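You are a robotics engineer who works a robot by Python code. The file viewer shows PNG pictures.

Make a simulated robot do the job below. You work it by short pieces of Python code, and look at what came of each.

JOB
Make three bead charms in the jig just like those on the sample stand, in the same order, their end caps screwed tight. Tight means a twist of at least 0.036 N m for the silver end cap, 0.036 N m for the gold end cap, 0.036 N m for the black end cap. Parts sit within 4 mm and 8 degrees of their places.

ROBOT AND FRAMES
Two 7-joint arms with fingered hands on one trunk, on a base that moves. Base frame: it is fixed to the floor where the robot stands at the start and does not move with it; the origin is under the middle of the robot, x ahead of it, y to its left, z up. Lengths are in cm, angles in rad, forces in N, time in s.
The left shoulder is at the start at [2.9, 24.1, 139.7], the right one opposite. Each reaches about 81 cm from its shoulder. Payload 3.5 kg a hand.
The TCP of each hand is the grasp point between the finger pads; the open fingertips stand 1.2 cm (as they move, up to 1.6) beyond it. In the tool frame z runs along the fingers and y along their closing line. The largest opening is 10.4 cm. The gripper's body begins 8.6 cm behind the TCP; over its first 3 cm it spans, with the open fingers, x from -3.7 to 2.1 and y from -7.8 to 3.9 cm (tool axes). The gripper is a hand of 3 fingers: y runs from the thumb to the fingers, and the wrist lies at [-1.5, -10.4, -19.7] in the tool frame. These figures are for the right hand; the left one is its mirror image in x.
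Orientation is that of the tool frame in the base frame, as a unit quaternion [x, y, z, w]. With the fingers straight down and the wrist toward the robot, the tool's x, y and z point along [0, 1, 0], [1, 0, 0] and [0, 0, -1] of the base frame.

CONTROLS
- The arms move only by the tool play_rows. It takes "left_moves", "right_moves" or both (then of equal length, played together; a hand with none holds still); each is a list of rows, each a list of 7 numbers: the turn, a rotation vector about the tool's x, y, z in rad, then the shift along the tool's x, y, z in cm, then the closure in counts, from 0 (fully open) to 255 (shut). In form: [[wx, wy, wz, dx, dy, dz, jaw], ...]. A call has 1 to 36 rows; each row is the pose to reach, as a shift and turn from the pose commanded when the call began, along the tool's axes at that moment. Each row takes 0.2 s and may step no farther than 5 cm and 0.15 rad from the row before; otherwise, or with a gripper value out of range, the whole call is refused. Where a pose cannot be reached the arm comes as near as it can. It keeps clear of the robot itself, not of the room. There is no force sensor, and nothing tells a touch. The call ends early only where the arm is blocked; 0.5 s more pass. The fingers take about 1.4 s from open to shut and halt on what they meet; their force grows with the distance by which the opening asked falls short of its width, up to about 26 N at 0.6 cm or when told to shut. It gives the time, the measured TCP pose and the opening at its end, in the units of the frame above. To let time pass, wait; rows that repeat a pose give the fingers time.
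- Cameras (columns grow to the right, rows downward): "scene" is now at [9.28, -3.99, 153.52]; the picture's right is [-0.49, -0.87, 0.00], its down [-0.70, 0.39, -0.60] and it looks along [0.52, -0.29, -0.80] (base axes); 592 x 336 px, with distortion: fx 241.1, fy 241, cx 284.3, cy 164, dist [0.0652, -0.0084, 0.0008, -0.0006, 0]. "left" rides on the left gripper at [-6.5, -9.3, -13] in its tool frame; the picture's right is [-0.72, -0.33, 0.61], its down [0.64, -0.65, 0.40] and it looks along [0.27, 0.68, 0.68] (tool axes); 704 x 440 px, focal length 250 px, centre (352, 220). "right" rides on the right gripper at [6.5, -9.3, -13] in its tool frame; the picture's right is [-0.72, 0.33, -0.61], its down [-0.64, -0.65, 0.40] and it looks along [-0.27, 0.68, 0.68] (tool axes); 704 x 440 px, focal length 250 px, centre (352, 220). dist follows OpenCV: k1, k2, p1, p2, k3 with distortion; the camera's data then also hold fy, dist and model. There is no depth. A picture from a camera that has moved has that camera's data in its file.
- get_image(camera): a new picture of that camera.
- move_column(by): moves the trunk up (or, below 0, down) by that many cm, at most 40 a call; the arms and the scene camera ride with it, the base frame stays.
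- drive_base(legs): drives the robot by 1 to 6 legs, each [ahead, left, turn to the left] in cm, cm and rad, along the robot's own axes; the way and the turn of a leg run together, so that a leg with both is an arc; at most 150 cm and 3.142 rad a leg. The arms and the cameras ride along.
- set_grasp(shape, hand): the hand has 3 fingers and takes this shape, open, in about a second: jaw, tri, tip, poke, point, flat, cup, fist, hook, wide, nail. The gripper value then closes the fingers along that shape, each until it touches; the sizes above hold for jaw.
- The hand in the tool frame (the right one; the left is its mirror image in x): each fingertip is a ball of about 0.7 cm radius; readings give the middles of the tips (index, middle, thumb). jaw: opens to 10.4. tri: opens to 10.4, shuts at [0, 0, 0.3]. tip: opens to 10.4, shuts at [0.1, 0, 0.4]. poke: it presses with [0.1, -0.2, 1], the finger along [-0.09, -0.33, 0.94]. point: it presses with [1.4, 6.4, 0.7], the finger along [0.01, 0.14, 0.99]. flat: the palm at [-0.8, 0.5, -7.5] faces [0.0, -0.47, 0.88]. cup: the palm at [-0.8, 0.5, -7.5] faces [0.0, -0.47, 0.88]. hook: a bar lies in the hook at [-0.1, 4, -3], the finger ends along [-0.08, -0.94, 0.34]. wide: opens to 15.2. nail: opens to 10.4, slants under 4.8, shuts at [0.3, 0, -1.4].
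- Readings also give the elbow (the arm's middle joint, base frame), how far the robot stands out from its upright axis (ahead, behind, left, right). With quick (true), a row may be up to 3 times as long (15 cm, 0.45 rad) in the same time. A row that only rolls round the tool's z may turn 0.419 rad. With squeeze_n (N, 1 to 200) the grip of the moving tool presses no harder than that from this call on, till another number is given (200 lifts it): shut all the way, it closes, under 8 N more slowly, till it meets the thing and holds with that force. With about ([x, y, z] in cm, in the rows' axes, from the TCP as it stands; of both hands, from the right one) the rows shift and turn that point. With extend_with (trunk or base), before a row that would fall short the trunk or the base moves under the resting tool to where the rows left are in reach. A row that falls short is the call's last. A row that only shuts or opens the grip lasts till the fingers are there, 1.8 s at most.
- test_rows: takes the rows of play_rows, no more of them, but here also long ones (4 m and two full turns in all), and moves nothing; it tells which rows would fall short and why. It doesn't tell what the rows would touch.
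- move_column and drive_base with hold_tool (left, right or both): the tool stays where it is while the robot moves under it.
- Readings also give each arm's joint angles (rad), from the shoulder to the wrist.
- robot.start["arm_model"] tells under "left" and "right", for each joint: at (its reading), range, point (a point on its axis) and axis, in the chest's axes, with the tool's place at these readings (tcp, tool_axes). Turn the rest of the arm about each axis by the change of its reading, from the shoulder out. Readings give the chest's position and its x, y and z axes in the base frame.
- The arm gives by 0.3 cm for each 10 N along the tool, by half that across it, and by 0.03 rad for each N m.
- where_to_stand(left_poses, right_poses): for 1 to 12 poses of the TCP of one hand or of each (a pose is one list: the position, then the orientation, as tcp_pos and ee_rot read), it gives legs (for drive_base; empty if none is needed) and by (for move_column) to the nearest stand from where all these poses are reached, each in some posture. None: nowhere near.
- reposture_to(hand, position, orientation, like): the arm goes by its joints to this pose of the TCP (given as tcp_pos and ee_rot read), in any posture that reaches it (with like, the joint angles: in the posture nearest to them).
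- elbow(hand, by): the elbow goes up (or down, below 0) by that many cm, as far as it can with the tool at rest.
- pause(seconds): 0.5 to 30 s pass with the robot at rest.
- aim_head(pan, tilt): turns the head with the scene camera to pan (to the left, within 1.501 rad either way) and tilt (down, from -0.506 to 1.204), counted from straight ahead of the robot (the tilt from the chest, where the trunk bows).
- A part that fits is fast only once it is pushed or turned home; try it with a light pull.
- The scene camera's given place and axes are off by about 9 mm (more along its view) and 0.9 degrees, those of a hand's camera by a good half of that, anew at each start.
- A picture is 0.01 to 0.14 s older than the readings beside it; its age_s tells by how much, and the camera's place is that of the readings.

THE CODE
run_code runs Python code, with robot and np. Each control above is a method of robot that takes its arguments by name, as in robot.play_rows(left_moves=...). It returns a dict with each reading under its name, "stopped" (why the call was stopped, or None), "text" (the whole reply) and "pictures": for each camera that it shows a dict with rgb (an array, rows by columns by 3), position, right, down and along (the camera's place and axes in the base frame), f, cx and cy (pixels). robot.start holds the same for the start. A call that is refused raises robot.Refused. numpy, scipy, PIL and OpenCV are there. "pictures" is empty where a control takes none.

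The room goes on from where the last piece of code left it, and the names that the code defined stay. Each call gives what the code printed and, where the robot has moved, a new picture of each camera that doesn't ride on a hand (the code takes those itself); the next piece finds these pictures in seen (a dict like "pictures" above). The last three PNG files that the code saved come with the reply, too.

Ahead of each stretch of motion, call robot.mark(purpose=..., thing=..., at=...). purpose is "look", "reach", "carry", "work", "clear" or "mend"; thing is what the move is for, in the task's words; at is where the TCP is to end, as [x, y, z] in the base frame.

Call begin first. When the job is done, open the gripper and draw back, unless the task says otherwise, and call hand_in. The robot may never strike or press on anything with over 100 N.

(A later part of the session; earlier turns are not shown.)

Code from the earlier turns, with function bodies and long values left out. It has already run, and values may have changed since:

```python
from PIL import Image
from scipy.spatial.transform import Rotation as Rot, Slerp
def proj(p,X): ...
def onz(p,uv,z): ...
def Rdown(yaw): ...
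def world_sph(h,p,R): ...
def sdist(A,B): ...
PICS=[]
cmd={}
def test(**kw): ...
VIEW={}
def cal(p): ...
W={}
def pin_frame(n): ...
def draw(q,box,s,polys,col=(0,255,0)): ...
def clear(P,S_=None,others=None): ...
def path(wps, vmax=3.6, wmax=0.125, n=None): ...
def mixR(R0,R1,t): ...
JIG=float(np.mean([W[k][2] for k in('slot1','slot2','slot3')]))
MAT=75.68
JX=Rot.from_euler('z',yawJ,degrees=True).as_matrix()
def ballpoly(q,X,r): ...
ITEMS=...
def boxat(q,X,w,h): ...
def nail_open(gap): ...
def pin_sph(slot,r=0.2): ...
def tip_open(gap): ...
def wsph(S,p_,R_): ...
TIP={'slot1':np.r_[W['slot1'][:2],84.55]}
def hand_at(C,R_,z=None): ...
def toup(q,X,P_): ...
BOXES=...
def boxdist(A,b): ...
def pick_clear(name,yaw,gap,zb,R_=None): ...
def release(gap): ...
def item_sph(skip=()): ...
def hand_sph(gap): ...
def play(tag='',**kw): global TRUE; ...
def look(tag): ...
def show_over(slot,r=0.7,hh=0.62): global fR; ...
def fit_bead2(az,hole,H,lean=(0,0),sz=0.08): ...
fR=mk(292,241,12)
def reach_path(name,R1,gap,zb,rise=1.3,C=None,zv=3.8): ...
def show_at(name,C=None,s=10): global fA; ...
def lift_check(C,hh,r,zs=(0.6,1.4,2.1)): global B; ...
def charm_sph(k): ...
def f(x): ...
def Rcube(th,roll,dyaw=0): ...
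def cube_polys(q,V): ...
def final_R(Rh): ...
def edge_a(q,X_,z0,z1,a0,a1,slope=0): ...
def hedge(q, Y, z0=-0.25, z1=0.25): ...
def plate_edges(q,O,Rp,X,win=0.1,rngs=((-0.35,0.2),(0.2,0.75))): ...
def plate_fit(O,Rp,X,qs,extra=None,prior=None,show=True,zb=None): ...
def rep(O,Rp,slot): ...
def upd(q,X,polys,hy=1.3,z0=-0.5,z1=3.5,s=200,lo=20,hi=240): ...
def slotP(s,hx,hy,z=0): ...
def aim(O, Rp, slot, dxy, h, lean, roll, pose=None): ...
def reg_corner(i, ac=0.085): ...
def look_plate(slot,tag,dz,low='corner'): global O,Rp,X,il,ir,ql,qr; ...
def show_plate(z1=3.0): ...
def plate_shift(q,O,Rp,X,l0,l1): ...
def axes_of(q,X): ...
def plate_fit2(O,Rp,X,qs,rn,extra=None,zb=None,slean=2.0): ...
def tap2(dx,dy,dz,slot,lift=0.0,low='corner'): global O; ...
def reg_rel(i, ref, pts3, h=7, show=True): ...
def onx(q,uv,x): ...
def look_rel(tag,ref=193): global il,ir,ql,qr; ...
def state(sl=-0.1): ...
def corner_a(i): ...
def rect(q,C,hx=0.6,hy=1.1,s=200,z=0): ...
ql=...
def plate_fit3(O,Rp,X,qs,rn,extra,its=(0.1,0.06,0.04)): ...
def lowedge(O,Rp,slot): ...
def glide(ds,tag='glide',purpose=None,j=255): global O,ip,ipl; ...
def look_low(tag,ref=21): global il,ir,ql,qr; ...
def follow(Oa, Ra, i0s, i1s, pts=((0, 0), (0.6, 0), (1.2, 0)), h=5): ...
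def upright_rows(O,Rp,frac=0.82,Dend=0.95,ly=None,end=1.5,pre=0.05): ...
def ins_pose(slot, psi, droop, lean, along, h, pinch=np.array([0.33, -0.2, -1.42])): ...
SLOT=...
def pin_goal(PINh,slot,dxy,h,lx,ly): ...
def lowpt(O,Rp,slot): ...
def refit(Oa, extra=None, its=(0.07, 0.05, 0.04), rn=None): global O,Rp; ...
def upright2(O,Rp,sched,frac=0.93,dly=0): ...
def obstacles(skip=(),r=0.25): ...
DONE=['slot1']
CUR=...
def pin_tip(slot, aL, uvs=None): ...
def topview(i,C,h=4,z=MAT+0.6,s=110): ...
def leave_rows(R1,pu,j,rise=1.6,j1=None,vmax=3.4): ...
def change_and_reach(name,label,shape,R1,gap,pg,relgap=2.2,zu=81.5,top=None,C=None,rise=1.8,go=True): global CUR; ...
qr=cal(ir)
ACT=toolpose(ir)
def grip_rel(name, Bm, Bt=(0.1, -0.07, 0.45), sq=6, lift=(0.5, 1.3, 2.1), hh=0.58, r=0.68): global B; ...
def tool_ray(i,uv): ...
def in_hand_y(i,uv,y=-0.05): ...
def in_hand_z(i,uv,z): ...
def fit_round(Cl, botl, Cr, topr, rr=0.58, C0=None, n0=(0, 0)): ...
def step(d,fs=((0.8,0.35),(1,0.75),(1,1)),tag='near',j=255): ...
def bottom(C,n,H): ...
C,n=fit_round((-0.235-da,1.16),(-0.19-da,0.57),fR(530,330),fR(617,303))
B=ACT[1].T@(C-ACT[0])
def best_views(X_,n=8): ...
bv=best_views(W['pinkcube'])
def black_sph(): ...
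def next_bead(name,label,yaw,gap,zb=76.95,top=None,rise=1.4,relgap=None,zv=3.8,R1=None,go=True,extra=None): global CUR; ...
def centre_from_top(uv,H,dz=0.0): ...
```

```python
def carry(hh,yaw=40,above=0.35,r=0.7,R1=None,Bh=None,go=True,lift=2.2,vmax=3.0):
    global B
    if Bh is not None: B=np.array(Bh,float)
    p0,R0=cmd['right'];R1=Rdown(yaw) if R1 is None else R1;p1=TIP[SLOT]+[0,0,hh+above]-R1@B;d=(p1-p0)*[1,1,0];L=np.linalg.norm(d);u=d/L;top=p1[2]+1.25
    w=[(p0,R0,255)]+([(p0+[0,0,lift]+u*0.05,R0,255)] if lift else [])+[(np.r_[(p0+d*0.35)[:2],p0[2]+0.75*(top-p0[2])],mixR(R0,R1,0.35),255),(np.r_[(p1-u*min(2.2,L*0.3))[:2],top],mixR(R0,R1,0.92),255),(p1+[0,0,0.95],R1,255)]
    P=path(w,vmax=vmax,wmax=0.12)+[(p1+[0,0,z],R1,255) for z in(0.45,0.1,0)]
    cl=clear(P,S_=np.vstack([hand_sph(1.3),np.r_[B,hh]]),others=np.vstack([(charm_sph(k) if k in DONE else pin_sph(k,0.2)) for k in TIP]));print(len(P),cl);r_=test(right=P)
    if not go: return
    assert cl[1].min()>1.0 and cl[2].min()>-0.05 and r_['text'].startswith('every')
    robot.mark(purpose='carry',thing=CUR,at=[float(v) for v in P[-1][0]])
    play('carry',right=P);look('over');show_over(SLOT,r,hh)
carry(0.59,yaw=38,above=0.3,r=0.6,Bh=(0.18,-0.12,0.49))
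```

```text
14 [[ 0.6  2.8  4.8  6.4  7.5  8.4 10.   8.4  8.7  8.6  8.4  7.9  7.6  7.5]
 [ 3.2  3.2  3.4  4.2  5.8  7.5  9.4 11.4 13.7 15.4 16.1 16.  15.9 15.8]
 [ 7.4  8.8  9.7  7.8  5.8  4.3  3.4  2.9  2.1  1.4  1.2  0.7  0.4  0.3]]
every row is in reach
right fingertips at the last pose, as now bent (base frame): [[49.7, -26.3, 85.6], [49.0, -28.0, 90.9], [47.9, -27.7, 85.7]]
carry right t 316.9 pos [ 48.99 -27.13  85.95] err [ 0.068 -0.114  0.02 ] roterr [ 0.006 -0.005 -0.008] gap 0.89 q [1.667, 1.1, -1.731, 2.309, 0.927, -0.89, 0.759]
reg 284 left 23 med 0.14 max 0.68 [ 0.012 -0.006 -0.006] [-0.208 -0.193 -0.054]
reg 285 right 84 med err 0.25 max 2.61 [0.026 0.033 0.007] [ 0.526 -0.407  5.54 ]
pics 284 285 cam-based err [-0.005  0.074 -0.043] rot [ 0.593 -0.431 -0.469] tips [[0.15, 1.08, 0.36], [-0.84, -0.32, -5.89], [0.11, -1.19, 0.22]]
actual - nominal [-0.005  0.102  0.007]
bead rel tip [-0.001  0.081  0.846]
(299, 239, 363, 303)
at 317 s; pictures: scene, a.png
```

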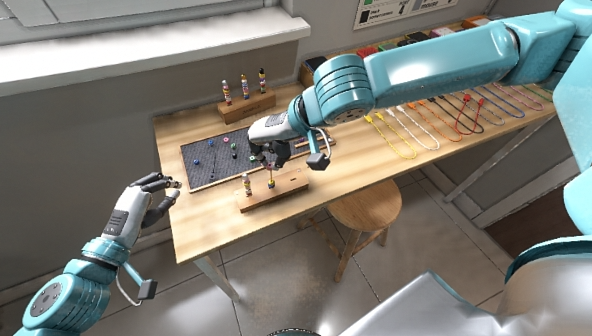

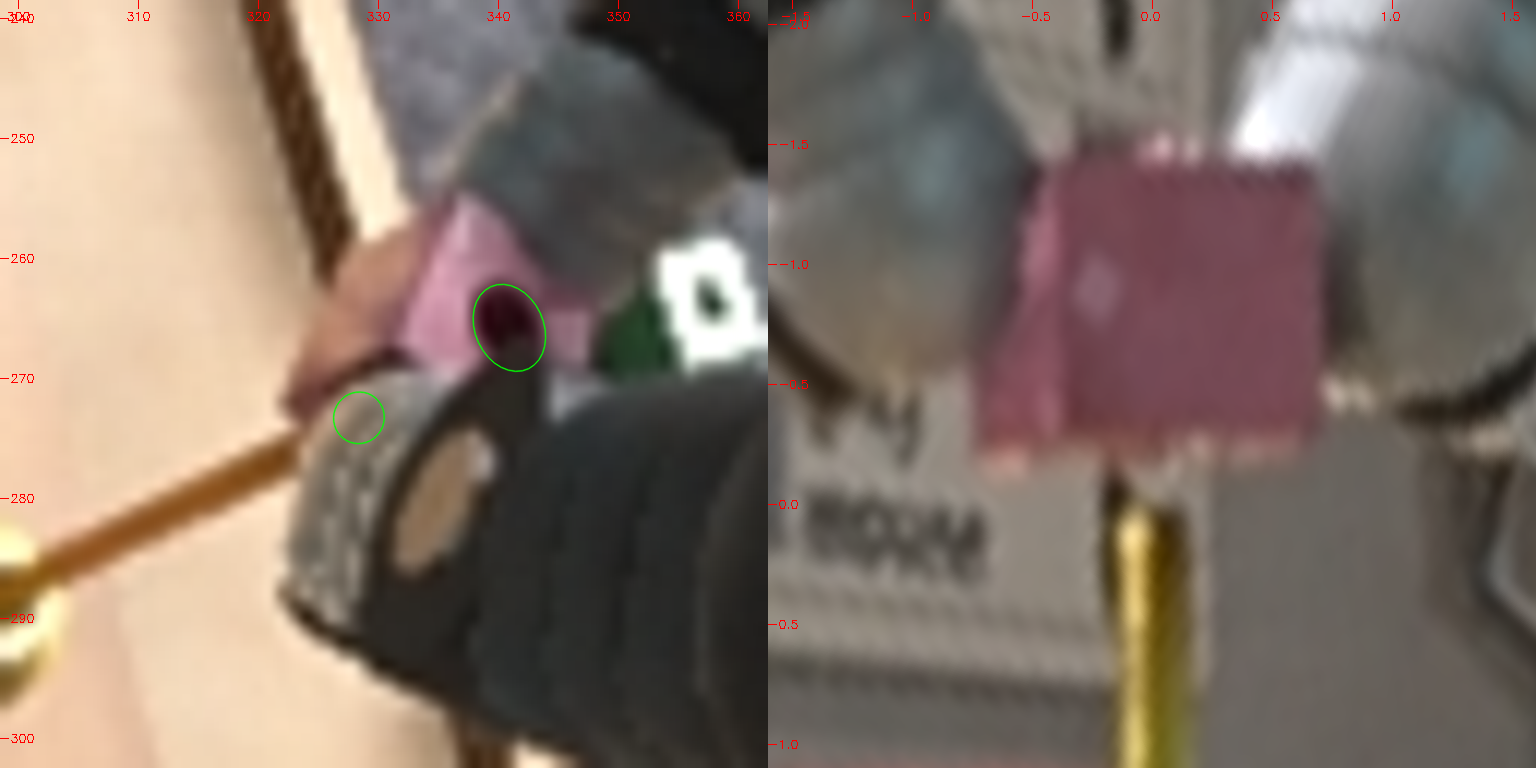

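```python
def finish_thread(aL,rods,az,hole,H,lean=(0,0),depth=0.75,r=0.6,gain=1.0,go=True):
    global B,C,n
    Told=pin_tip(SLOT,aL,[fR(*u_) for u_ in rods]);da=toup(ql,Told,TIP[SLOT])[0,0]
    C,n=fit_bead2((az[0]-da,az[1]),fR(*hole),H,lean=lean);B=ACT[1].T@(C-ACT[0]);b=bottom(C,n,H);f1=min(0.9,b[2]/(b[2]+depth))
    if go: step([-b[0]*gain,-b[1]*gain,-b[2]-depth],fs=((0.9,f1*0.35),(1,f1+0.08),(1,0.5+f1/2),(1,1)),tag='thread');show_over(SLOT,r,H/2)
finish_thread(0.01,[(70,568),(280,456)],(-0.02,0.235),(505,321),1.18,lean=(1,0))
```

```text
tip moved [-0.007 -0.012] rel slot [0.05 0.03 7.2 ]
centre rel tip [-0.017  0.134  0.903] n [-0.017 -0.006  1.   ] res [-0.4  1.1 -0.5  0.4] in hand [ 0.227 -0.113  0.433]
bottom rel tip [-0.01  0.14  0.31]
thread right t 318.1 pos [ 48.92 -27.03  84.86] err [-0.008  0.13   0.043] roterr [-0.004  0.002  0.   ] gap 0.89 q [1.637, 1.094, -1.74, 2.293, 0.89, -0.871, 0.764]
reg 286 left 23 med 0.18 max 1.12 [ 0.002  0.006 -0.011] [-0.132 -0.089 -0.112]
reg 287 right 80 med err 0.26 max 2.78 [ 0.018  0.043 -0.061] [ 2.606 -1.155  4.176]
pics 286 287 cam-based err [ 0.083  0.159 -0.062] rot [0.058 0.042 0.038] tips [[0.15, 1.08, 0.36], [-0.84, -0.32, -5.89], [0.11, -1.19, 0.22]]
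actual - nominal [ 0.082  0.179 -0.061]
asked [ 0.01 -0.14 -1.06] moved [ 0.09 -0.06 -1.13]
bead rel tip [ 0.077  0.075 -0.228]
(308, 234, 372, 298)
at 318 s; pictures: scene, a.png
```

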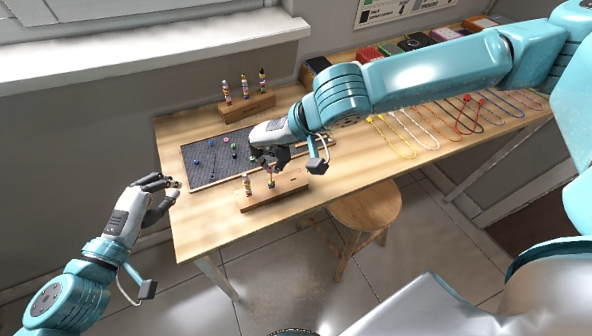

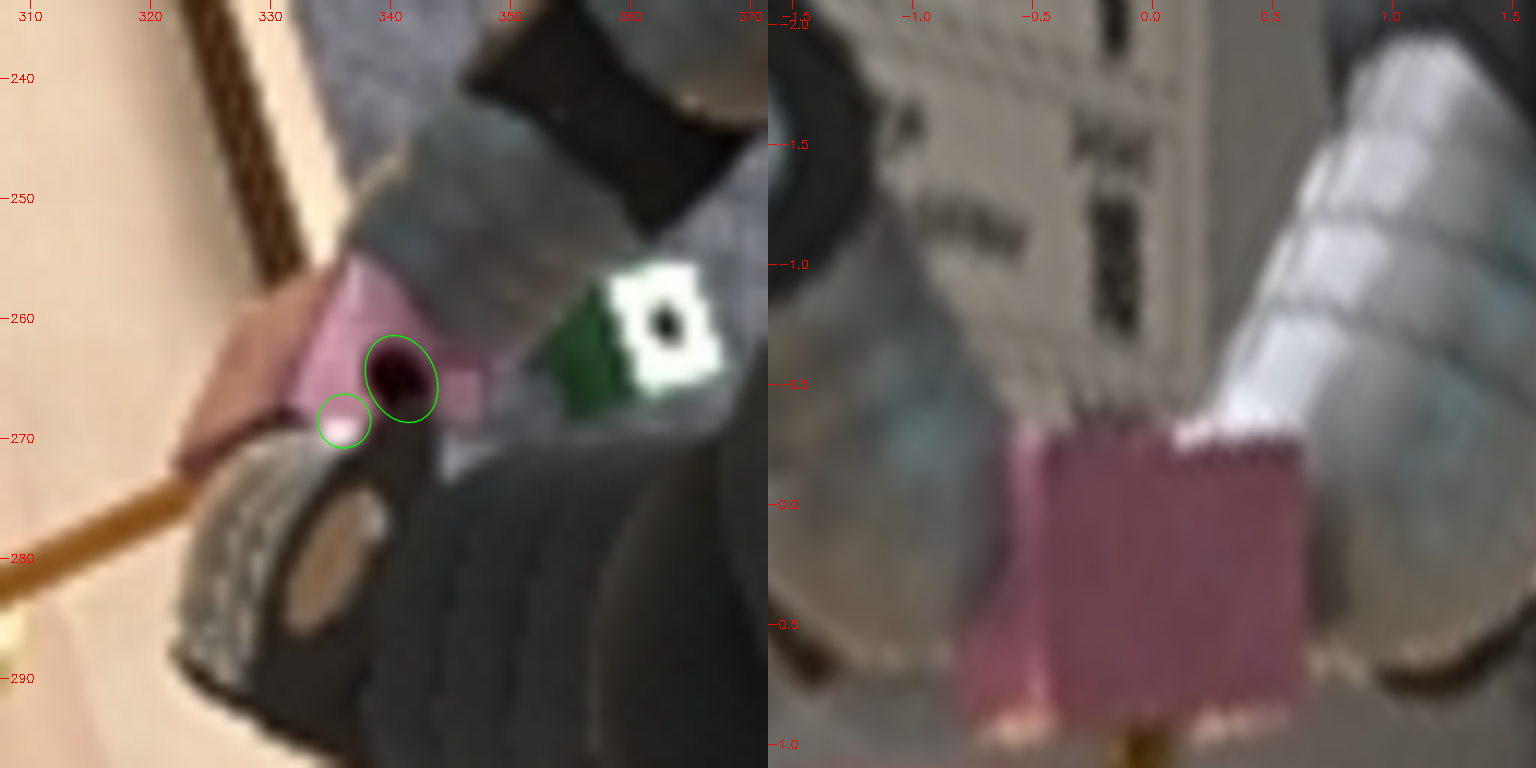

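```python
e,u,yaw=pin_frame('black');print(e,u,yaw)
def nail_all(C,R_,gap,skip=(),zb=0.5):
    p_=np.r_[C[:2],MAT+zb]-R_@np.array([0.3,-0.2,-1.42]);A=wsph(nail_open(gap),p_,R_)
    d={k:boxdist(A,b) for k,b in BOXES.items()};d.update({k:sdist(A,item_sph([j for j in ITEMS if j!=k])) for k in ITEMS if k not in skip});d['lefthand']=sdist(A,world_sph('left',*cmd['left']))
    return [(k,round(float(d[k]),2)) for k in sorted(d,key=d.get)[:3]]
for roll in(0,5):
  for al in(2.6,3.0,3.3,3.6,4.0,4.5,5,6,6.6,7.2): print(roll,al,nail_all(e+u*al,Rdown(yaw)@Rot.from_euler('x',-roll,degrees=True).as_matrix(),1.1))
nbs={'full':charm_sph('slot2'),'three':np.vstack([pin_sph('slot2',0.15),[np.r_[W['slot2'][:2],JIG+z,r_] for z,r_ in((1,0.75),(1.9,0.68),(3.1,0.85))]])}
for k,nb in nbs.items():
  for ly in(-8,-12):
    for lean,h,gap in((20,-0.15,0.0),(10,-0.3,0),(0,-1.2,1.0)):
        o=[]
        for psi in(-20,-10,-5,0,8):
            p_,R_=ins_pose('slot3',psi,8,lean,3.2,h);b_=W['slot3']+[0,0,h];dR=Rot.from_rotvec(JX@np.radians([-(ly if lean else -7),0,0])).as_matrix();A=wsph(nail_open(gap),b_+dR@(p_-b_),dR@R_);o.append('%5.1f'%sdist(A,nb))
        print(k,'ly',ly,'lean',lean,' '.join(o))
```

```text
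[ 58.97  -16.023  76.282] [ 0.908 -0.418 -0.   ] 65.26164128454553
0 2.6 [('blueround', -0.02), ('left', 1.39), ('front', 1.96)]
0 3.0 [('blueround', -0.14), ('left', 1.47), ('blackcap', 1.7)]
0 3.3 [('blueround', -0.16), ('blackcap', 1.44), ('left', 1.54)]
0 3.6 [('blueround', -0.12), ('blackcap', 1.19), ('left', 1.61)]
0 4.0 [('blueround', -0.36), ('blackcap', 0.87), ('left', 1.71)]
0 4.5 [('blueround', -0.63), ('blackcap', 0.51), ('left', 1.83)]
0 5 [('blueround', -0.66), ('blackcap', 0.18), ('left', 1.96)]
0 6 [('blackcap', -0.15), ('blueround', -0.05), ('greenstripe', 1.55)]
0 6.6 [('blackcap', -0.04), ('blueround', 0.47), ('greenstripe', 1.0)]
0 7.2 [('blackcap', 0.26), ('greenstripe', 0.49), ('blueround', 1.03)]
5 2.6 [('blueround', 0.34), ('left', 1.81), ('front', 1.87)]
5 3.0 [('blueround', 0.24), ('blackcap', 1.55), ('left', 1.89)]
5 3.3 [('blueround', 0.22), ('blackcap', 1.28), ('left', 1.95)]
5 3.6 [('blueround', 0.11), ('blackcap', 1.01), ('left', 2.02)]
5 4.0 [('blueround', -0.16), ('blackcap', 0.67), ('left', 2.11)]
5 4.5 [('blueround', -0.38), ('blackcap', 0.28), ('left', 2.22)]
5 5 [('blueround', -0.39), ('blackcap', -0.05), ('left', 2.34)]
5 6 [('blackcap', -0.36), ('blueround', 0.14), ('greenstripe', 1.44)]
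5 6.6 [('blackcap', -0.22), ('blueround', 0.63), ('greenstripe', 0.87)]
5 7.2 [('blackcap', 0.13), ('greenstripe', 0.32), ('blueround', 1.17)]
full ly -8 lean 20  -0.3  -0.1  -0.1   0.1   0.4
full ly -8 lean 10  -0.3  -0.2  -0.0   0.2   0.8
full ly -8 lean 0  -0.8  -0.5  -0.2   0.2   0.9
full ly -12 lean 20   0.0   0.3   0.3   0.4   0.8
full ly -12 lean 10   0.0   0.2   0.3   0.6   1.1
full ly -12 lean 0  -0.8  -0.5  -0.2   0.2   0.9
three ly -8 lean 20   0.3   0.4   0.5   0.7   1.1
three ly -8 lean 10   0.2   0.2   0.4   0.6   1.1
three ly -8 lean 0  -0.8  -0.5  -0.2   0.2   0.9
three ly -12 lean 20   0.6   0.8   0.9   1.0   1.4
three ly -12 lean 10   0.6   0.7   0.8   1.0   1.5
three ly -12 lean 0  -0.8  -0.5  -0.2   0.2   0.9
at 318 s; pictures: none, as the robot has not moved
```

```python
print([(y,)+pick_clear('bluestripe',y,1.9,76.55) for y in range(20,101,10)])
next_bead('bluestripe','blue striped bead',48,1.9,zb=77.1,top=1.58,relgap=2.1,extra=black_sph())
```

```text
[(20, 0.54, 'back'), (30, 0.68, 'back'), (40, 0.87, 'back'), (50, 1.09, 'pinkdisc'), (60, 0.75, 'pinkdisc'), (70, 0.5, 'pinkdisc'), (80, 0.39, 'pinkdisc'), (90, 0.37, 'pinkdisc'), (100, 0.48, 'pinkdisc')]
10 [[ 7.6  7.7  8.7  8.8  8.4  7.4  5.9  3.6  1.2  0.2]
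 [15.8 14.4 13.  12.2 12.  12.3 12.9 13.8 13.4 13. ]
 [ 1.   1.1  3.1  5.7  7.5  6.3  5.   3.8  1.9  1.4]]
every row is in reach
right fingertips at the last pose, as now bent (base frame): [[69.8, -18.5, 77.0], [69.5, -20.2, 83.3], [68.4, -20.3, 77.1]]
release right t 319.7 pos [ 48.9  -27.04  84.88] err [-0.046  0.104  0.076] roterr [-0.006 -0.    -0.001] gap 1.92 q [1.637, 1.094, -1.74, 2.295, 0.89, -0.871, 0.764]
reach right t 322.2 pos [ 69.18 -19.5   77.3 ] err [ 0.001 -0.113  0.   ] roterr [-0.007 -0.008 -0.002] gap 1.97 q [1.525, 0.41, -1.688, 1.1, 1.571, -0.642, -0.188]
reg 288 left 15 med 0.12 max 6.44 [0.02  0.015 0.008] [-0.395  0.001 -0.088]
reg 289 right 93 med err 0.36 max 6.09 [-0.177  0.081 -0.062] [ 2.135  2.818 -1.54 ]
pics 288 289 cam-based err [ 0.021 -0.026 -0.067] rot [-0.37  -0.58   0.079] tips [[0.04, 1.75, 0.38], [-0.98, -0.31, -4.66], [0.06, -1.81, 0.27]]
actual - nominal [ 0.037  0.01  -0.079]
tips [[ 70.256 -18.075  77.025]
 [ 67.862 -20.71   77.128]] mid rel [-0.019 -0.043 -0.183]
at 322 s; pictures: scene, a.png
```

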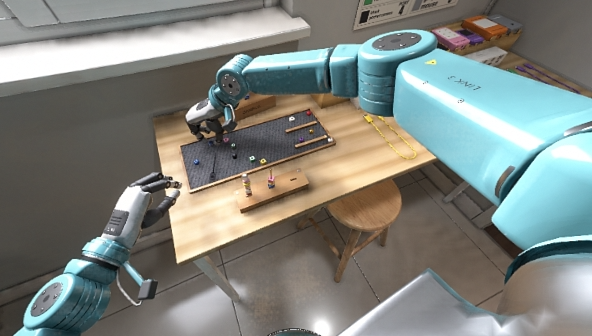

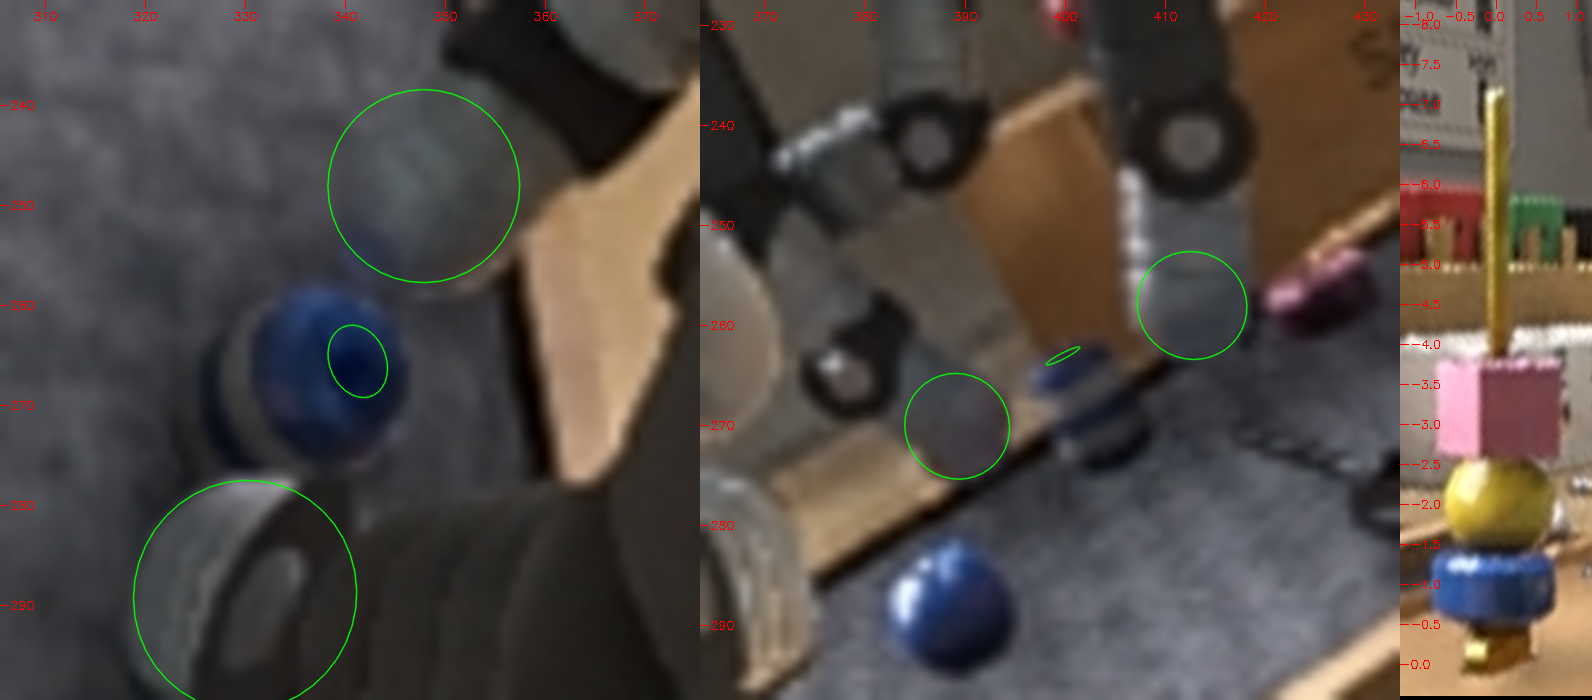

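```python
Cg=grip_rel('bluestripe',centre_from_top(fA(351,364),1.6,dz=-0.04),Bt=(0.08,-0.05,0.33),sq=5,hh=0.78)
```

```text
at [ 69.03 -19.36  76.48] in hand [ 0.17 -0.08  0.75]
move [-0.081  0.039 -0.422]
grip right t 324.0 pos [ 69.22 -19.26  77.02] err [0.13  0.121 0.146] roterr [-0.001  0.002 -0.003] gap 0.06 q [1.52, 0.405, -1.688, 1.096, 1.566, -0.637, -0.185]
reg 290 left 16 med 0.1 max 0.3 [0.015 0.004 0.002] [ 0.057  0.019 -0.332]
reg 291 right 86 med err 0.33 max 8.89 [-0.125  0.134 -0.025] [ 1.31   3.97  -1.367]
pics 290 291 cam-based err [0.044 0.096 0.105] rot [-0.05  -0.158 -0.066] tips [[0.07, 1.03, 0.45], [-0.92, -0.32, -5.3], [0.07, -1.34, 0.34]]
actual - nominal [0.052 0.098 0.089]
in hand [ 0.036 -0.126  0.498]
tips [[ 69.689 -18.466  76.7  ]
 [ 68.102 -20.226  76.802]] mid rel [-0.134  0.013 -0.509]
at 324 s; pictures: scene, a.png
```

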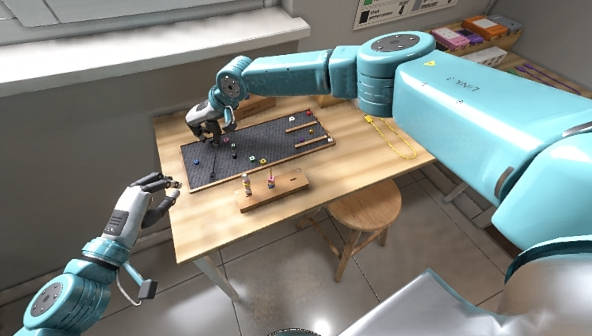

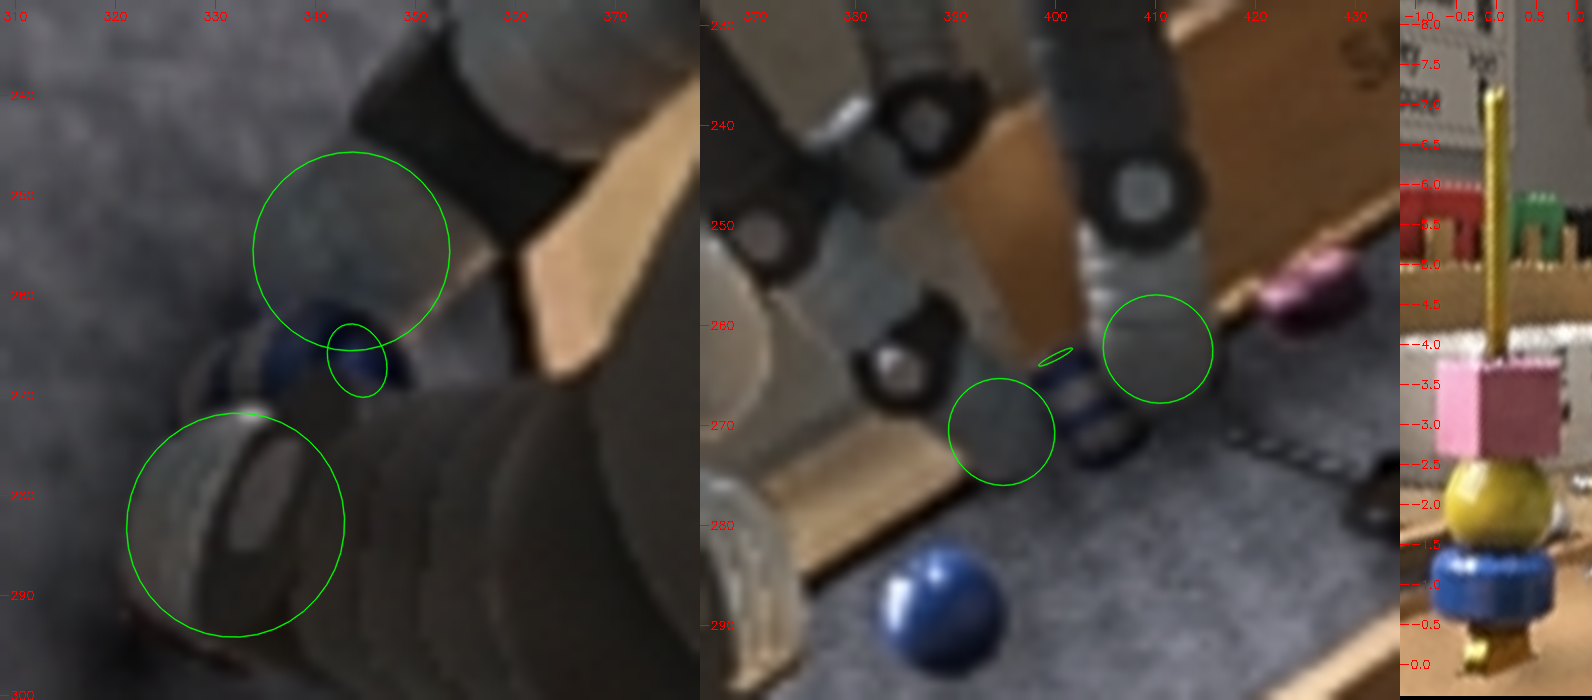

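```python
lift_check(ACT[0]+ACT[1]@np.array([0.05,-0.15,0.5]),0.78,0.6)
```

```text
[ 0.05 -0.15  0.5 ]
lift right t 325.0 pos [ 69.02 -19.45  79.  ] err [-0.073 -0.086 -0.008] roterr [ 0.     0.005 -0.002] gap 0.18 q [1.557, 0.429, -1.681, 1.147, 1.552, -0.67, -0.147]
reg 292 left 16 med 0.13 max 0.94 [ 0.014 -0.002 -0.012] [ 0.047 -0.264 -0.137]
reg 293 right 95 med err 0.25 max 5.65 [-0.117  0.155 -0.039] [ 2.62   2.612 -1.29 ]
pics 292 293 cam-based err [-0.03   0.045  0.003] rot [0.016 0.076 0.043] tips [[0.07, 1.03, 0.45], [-0.92, -0.32, -5.3], [0.07, -1.34, 0.34]]
actual - nominal [-0.02   0.065  0.021]
(305, 237, 369, 301)
at 325 s; pictures: scene, a.png
```

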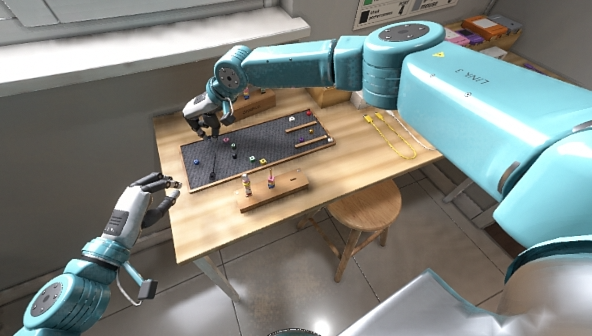

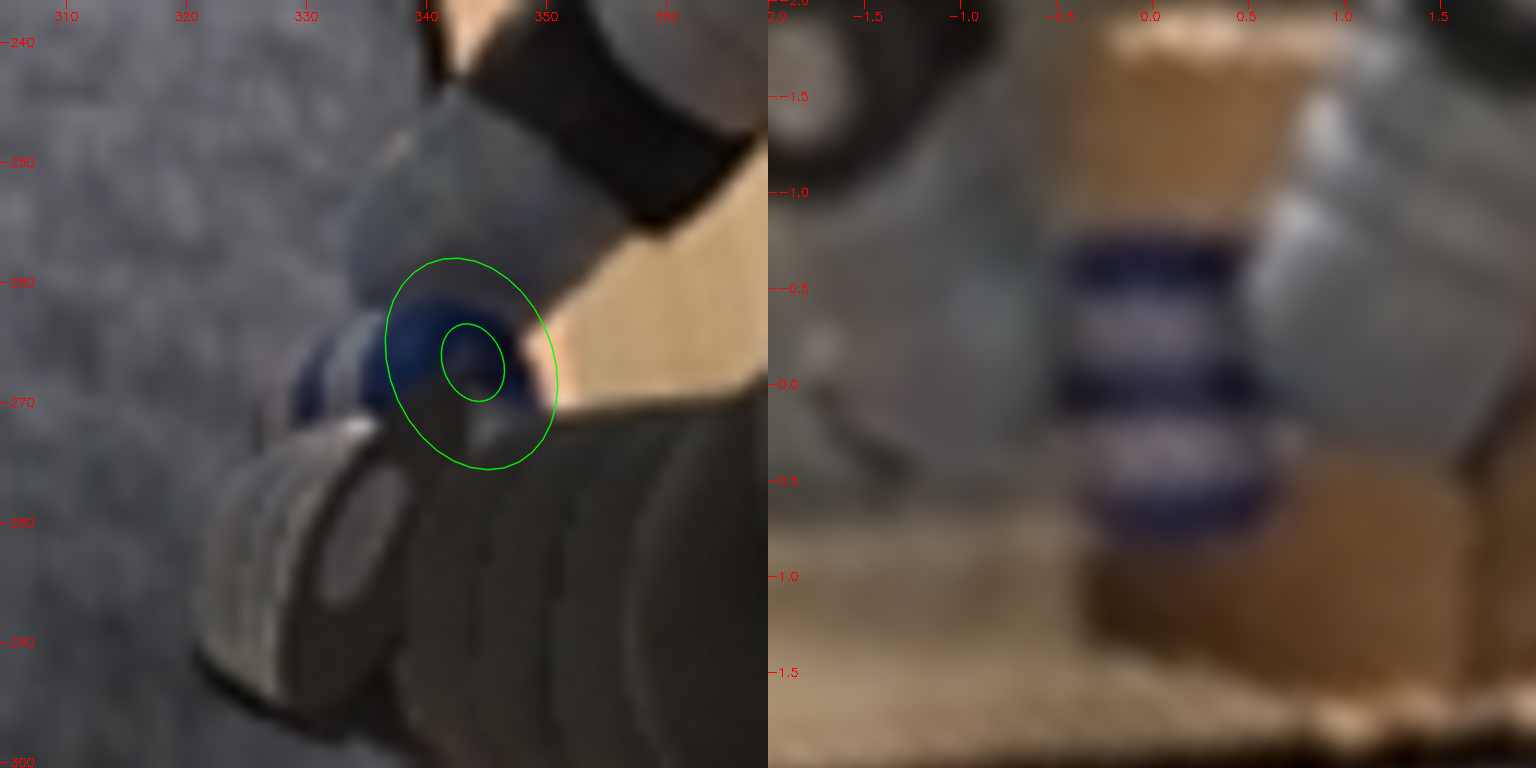

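```python
carry(0.8,yaw=40,above=0.3,r=0.6,Bh=(0.05,-0.18,0.54),lift=0)
```

```text
13 [[ 2.5  4.3  6.3  7.8  8.6  9.3 10.1  8.7  8.6  8.4  7.9  7.6  7.5]
 [13.4 12.9 12.4 12.  11.9 12.3 13.2 14.5 15.6 16.  15.9 15.8 15.7]
 [ 9.2  9.8 10.8  9.6  7.6  5.9  4.1  2.4  1.5  1.2  0.7  0.4  0.3]]
every row is in reach
right fingertips at the last pose, as now bent (base frame): [[49.6, -26.2, 85.9], [49.3, -27.8, 91.7], [47.9, -27.7, 86.0]]
carry right t 327.7 pos [ 48.97 -26.8   86.4 ] err [0.09  0.082 0.21 ] roterr [0.006 0.004 0.005] gap 0.02 q [1.71, 1.091, -1.758, 2.29, 1.0, -0.867, 0.686]
reg 294 left 22 med 0.15 max 1.6 [ 0.009 -0.01  -0.003] [-0.564  0.2   -0.305]
reg 295 right 79 med err 0.29 max 2.51 [ 0.004 -0.016 -0.055] [ 3.704 -0.809  4.731]
pics 294 295 cam-based err [0.085 0.107 0.113] rot [0.507 0.242 0.175] tips [[0.07, 1.03, 0.45], [-0.93, -0.37, -5.41], [0.07, -1.34, 0.34]]
actual - nominal [0.081 0.12  0.118]
bead rel tip [0.083 0.111 1.214]
(296, 243, 360, 307)
at 328 s; pictures: scene, a.png
```

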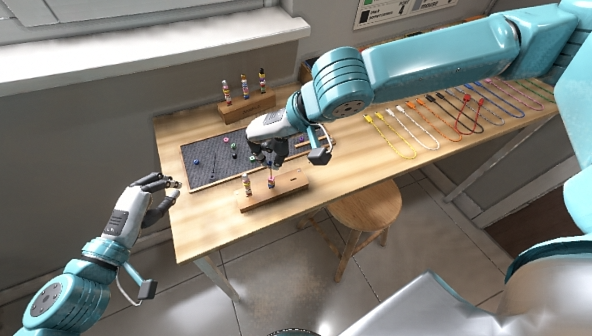

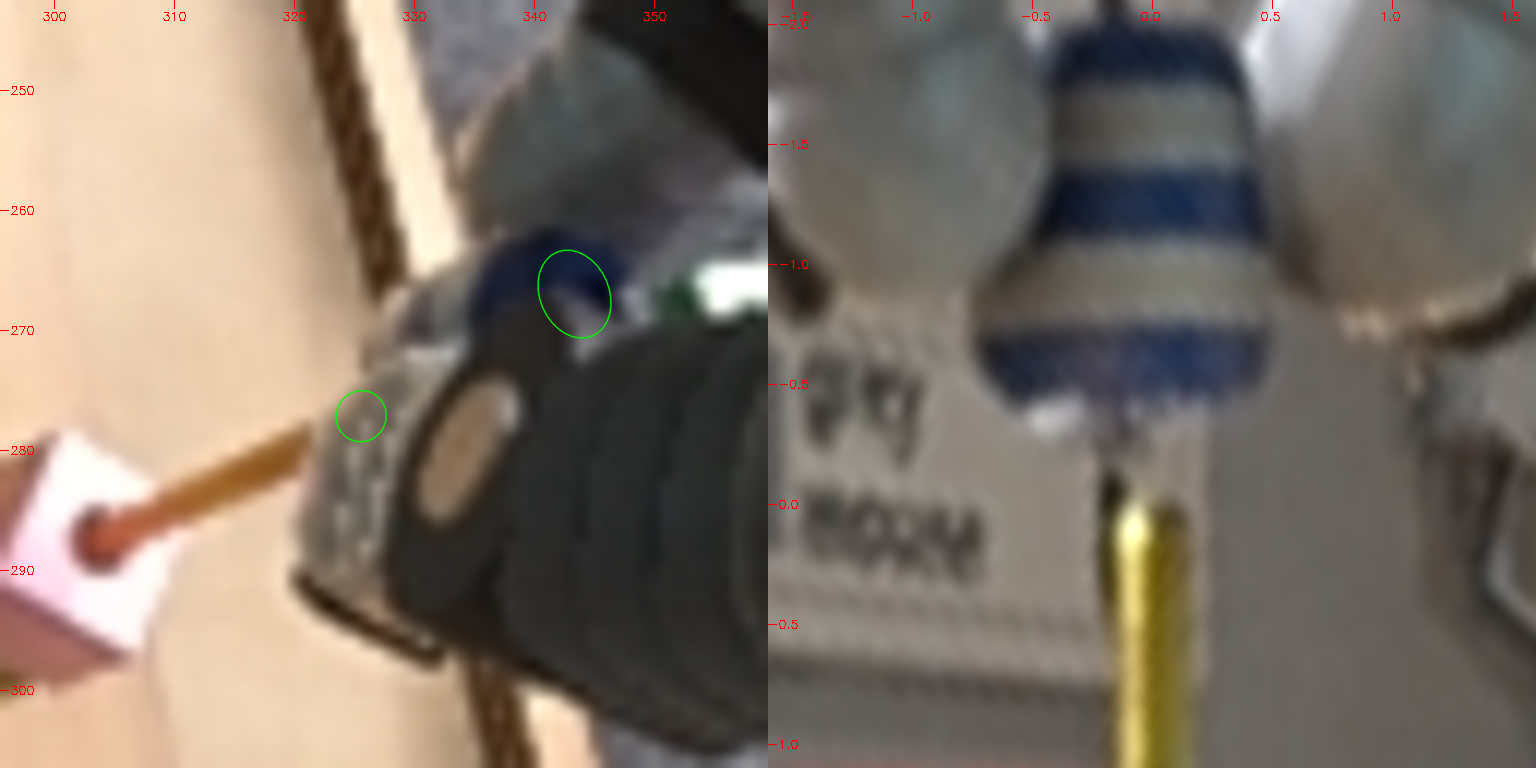

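```python
finish_thread(0.01,[(150,521),(290,450)],(-0.12,0.38),(583,293),1.6,lean=(0,0),depth=0.85)
```

```text
tip moved [-0.008 -0.008] rel slot [0.05 0.02 7.2 ]
centre rel tip [0.112 0.102 1.287] n [0. 0. 1.] res [-0.4  1.4 -0.6  0.5] in hand [ 0.024 -0.175  0.466]
bottom rel tip [0.11 0.1  0.49]
thread right t 329.0 pos [ 48.84 -27.12  85.03] err [ 0.052 -0.147  0.158] roterr [-0.003 -0.     0.002] gap 0.02 q [1.71, 1.089, -1.805, 2.283, 0.953, -0.834, 0.709]
reg 296 left 20 med 0.19 max 2.19 [0.019 0.011 0.011] [-0.787 -0.045 -0.812]
reg 297 right 75 med err 0.32 max 2.46 [-0.068  0.004 -0.06 ] [ 2.236 -2.288  3.758]
pics 296 297 cam-based err [0.075 0.07  0.038] rot [-0.066  0.017  0.064] tips [[0.07, 1.03, 0.45], [-0.93, -0.37, -5.41], [0.07, -1.34, 0.34]]
actual - nominal [0.092 0.094 0.062]
asked [-0.11 -0.1  -1.34] moved [-0.1  -0.13 -1.39]
bead rel tip [ 0.01  -0.026 -0.106]
(308, 236, 372, 300)
at 329 s; pictures: scene, a.png
```

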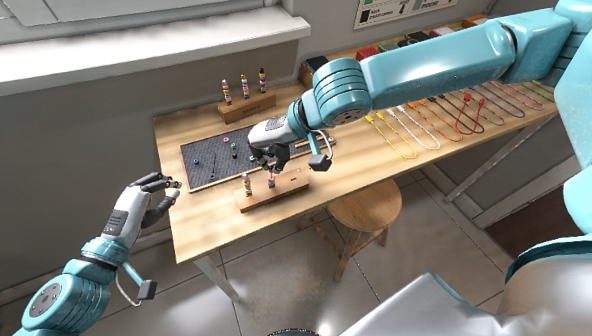

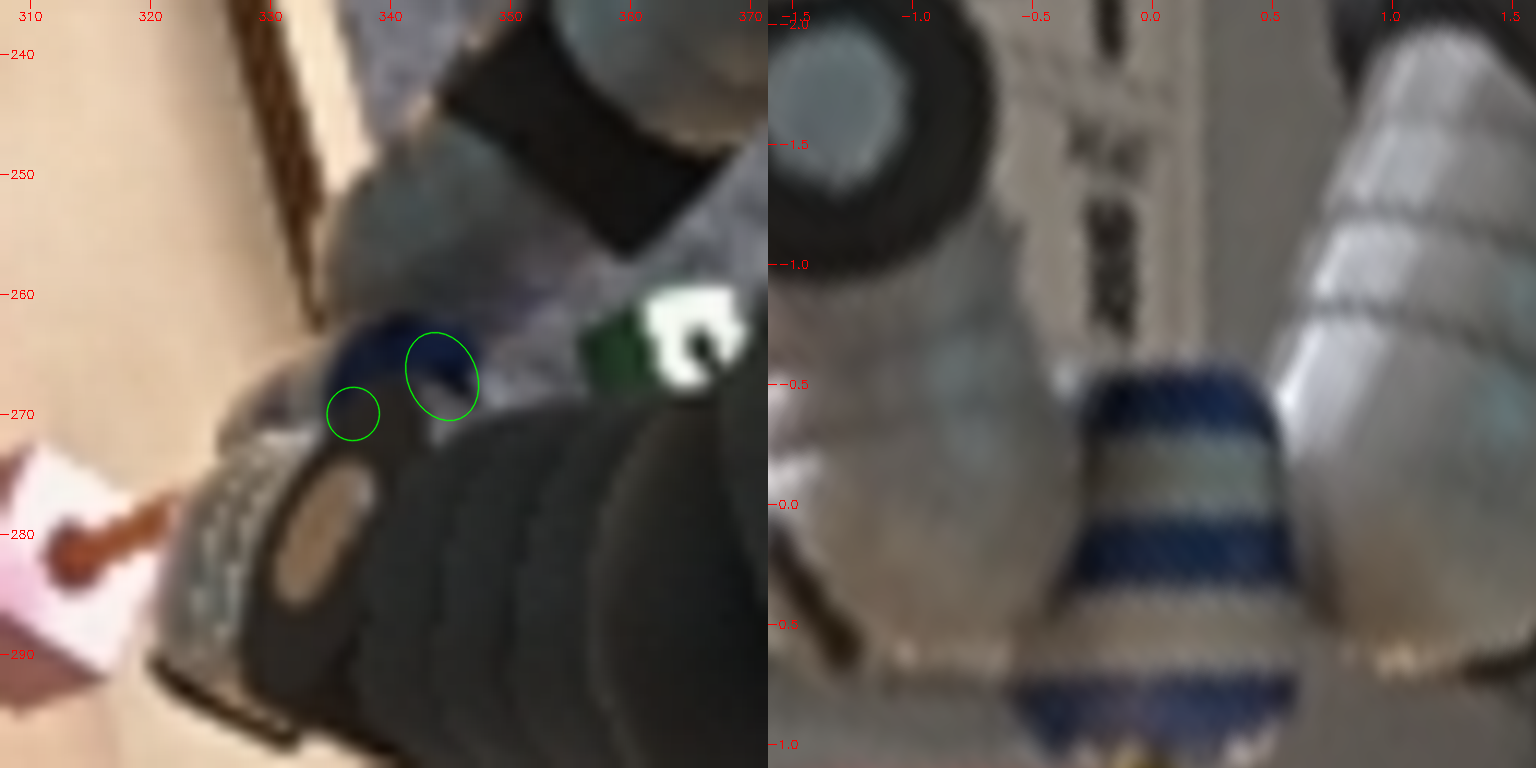

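```python
print(best_views(W['whiteround']),best_views(W['redround2']))
def boxpolys(z=None):
    o=[]
    for k,(c,u_,L,w,zt) in BOXES.items():
        v=np.array([-u_[1],u_[0]]);o.append(np.array([np.r_[c+u_*L*a+v*w*b,zt] for a,b in((1,1),(1,-1),(-1,-1),(-1,1))]))
    return o
def seg_pts(P_,n=40): return np.vstack([np.linspace(P_[k],P_[(k+1)%len(P_)],n) for k in range(len(P_))])
ims=[]
for i,k in((263,'whiteround'),(89,'whiteround'),(263,'redround2')):
    q=cal(i);C_=np.r_[W[k][:2],MAT+0.62];pl=[]
    for b in boxpolys():
        S_=seg_pts(b,200);S_=S_[np.linalg.norm(S_[:,:2]-C_[:2],axis=1)<4]
        if len(S_): pl+=[np.atleast_2d(u_) for u_ in proj(q,S_)]
    ims.append(draw(q,boxat(q,C_,64,64),10,pl+[ballpoly(q,C_,0.68)]))
Image.fromarray(np.hstack(ims)).save('a.png')
for roll in(0,7,12):
  for y_ in(60,70,78,84,90,100):
    R_=Rdown(y_)@Rot.from_euler('x',roll,degrees=True).as_matrix();p_=np.r_[W['whiteround'][:2],76.5]-R_@np.array([0.1,0,0.2]);A=wsph(tip_open(1.7),p_,R_);print(roll,y_,{k:round(float(boxdist(A,BOXES[k])),2) for k in('d2','front','right')},'mat',round(float((A[:,2]-A[:,3]).min()-MAT),2))
```

```text
[(13.8, 89), (14.1, 87), (16.2, 261), (16.2, 267), (16.3, 265), (16.7, 259), (17.7, 269), (17.9, 263)] [(27.0, 81), (27.4, 79), (27.6, 13), (28.5, 17), (29.2, 11), (41.7, 287), (42.4, 257), (42.4, 285)]
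0 60 {'d2': -0.11, 'front': -0.42, 'right': -0.42} mat -0.08
0 70 {'d2': 0.19, 'front': -0.35, 'right': -0.42} mat -0.08
0 78 {'d2': 0.44, 'front': -0.19, 'right': -0.41} mat -0.08
0 84 {'d2': 0.6, 'front': -0.05, 'right': -0.41} mat -0.08
0 90 {'d2': 0.76, 'front': -0.19, 'right': -0.41} mat -0.08
0 100 {'d2': 1.03, 'front': -0.37, 'right': -0.42} mat -0.08
7 60 {'d2': -0.17, 'front': -0.23, 'right': -0.23} mat -0.27
7 70 {'d2': 0.14, 'front': -0.19, 'right': -0.23} mat -0.27
7 78 {'d2': 0.41, 'front': -0.07, 'right': -0.22} mat -0.27
7 84 {'d2': 0.6, 'front': -0.1, 'right': -0.22} mat -0.27
7 90 {'d2': 0.76, 'front': -0.26, 'right': -0.22} mat -0.27
7 100 {'d2': 1.02, 'front': -0.5, 'right': -0.23} mat -0.27
12 60 {'d2': -0.28, 'front': -0.09, 'right': -0.09} mat -0.4
12 70 {'d2': 0.09, 'front': -0.06, 'right': -0.09} mat -0.4
12 78 {'d2': 0.4, 'front': 0.04, 'right': -0.09} mat -0.4
12 84 {'d2': 0.6, 'front': -0.11, 'right': -0.09} mat -0.4
12 90 {'d2': 0.76, 'front': -0.26, 'right': -0.09} mat -0.4
12 100 {'d2': 1.01, 'front': -0.51, 'right': -0.09} mat -0.4
at 329 s; pictures: a.png
```

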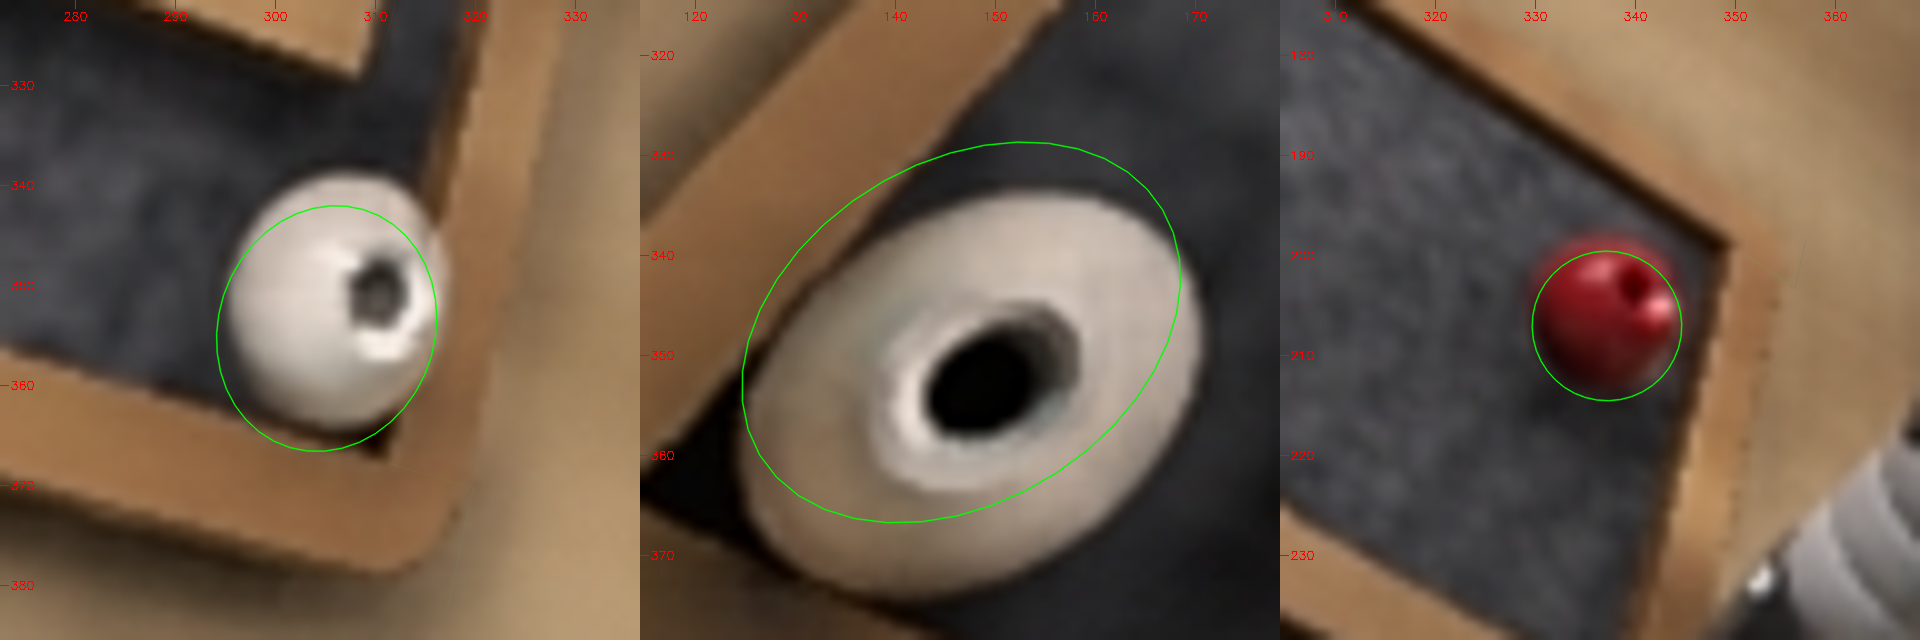

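```python
W['whiteround'][:2]=[54.89,-48.28];ITEMS['whiteround']=W['whiteround']
Rw=Rdown(78)@Rot.from_euler('x',7,degrees=True).as_matrix()
next_bead('whiteround','white round bead',78,1.9,zb=77.15,top=1.2,relgap=2.0,R1=Rw)
```

```text
10 [[ 7.7  7.7  7.7  9.6  9.1  7.3  5.8  3.5  1.   0. ]
 [15.8 17.8 20.4 23.1 25.7 28.2 30.6 32.5 33.  33. ]
 [ 1.2  2.   4.6  7.2  9.5  7.7  6.4  4.8  3.7  3.1]]
every row is in reach
right fingertips at the last pose, as now bent (base frame): [[55.0, -47.4, 77.0], [55.9, -48.2, 83.0], [54.6, -49.7, 77.4]]
release right t 330.5 pos [ 48.83 -27.15  85.05] err [ 0.04  -0.172  0.189] roterr [-0.002 -0.001  0.001] gap 1.73 q [1.71, 1.091, -1.803, 2.283, 0.953, -0.834, 0.709]
reach right t 333.1 pos [ 54.67 -48.44  77.61] err [-0.331 -0.202  0.266] roterr [-0.002  0.003 -0.006] gap 1.96 q [1.569, 1.108, -1.77, 1.337, 2.126, -1.018, -1.375]
reg 298 left 21 med 0.13 max 3.77 [ 0.013 -0.002 -0.02 ] [-0.06   0.201 -0.093]
reg 299 right 123 med err 0.22 max 1.94 [-0.087 -0.073 -0.046] [ 0.361  0.863 -0.973]
pics 298 299 cam-based err [-0.266 -0.121  0.389] rot [-0.116  0.2   -0.257] tips [[0.04, 1.59, 0.42], [-0.89, -0.42, -4.69], [0.06, -1.71, 0.24]]
actual - nominal [-0.248 -0.102  0.401]
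tips [[ 54.944 -46.873  77.293]
 [ 54.236 -50.047  77.883]] mid rel [-0.3   -0.18   0.708]
at 333 s; pictures: scene, a.png
```

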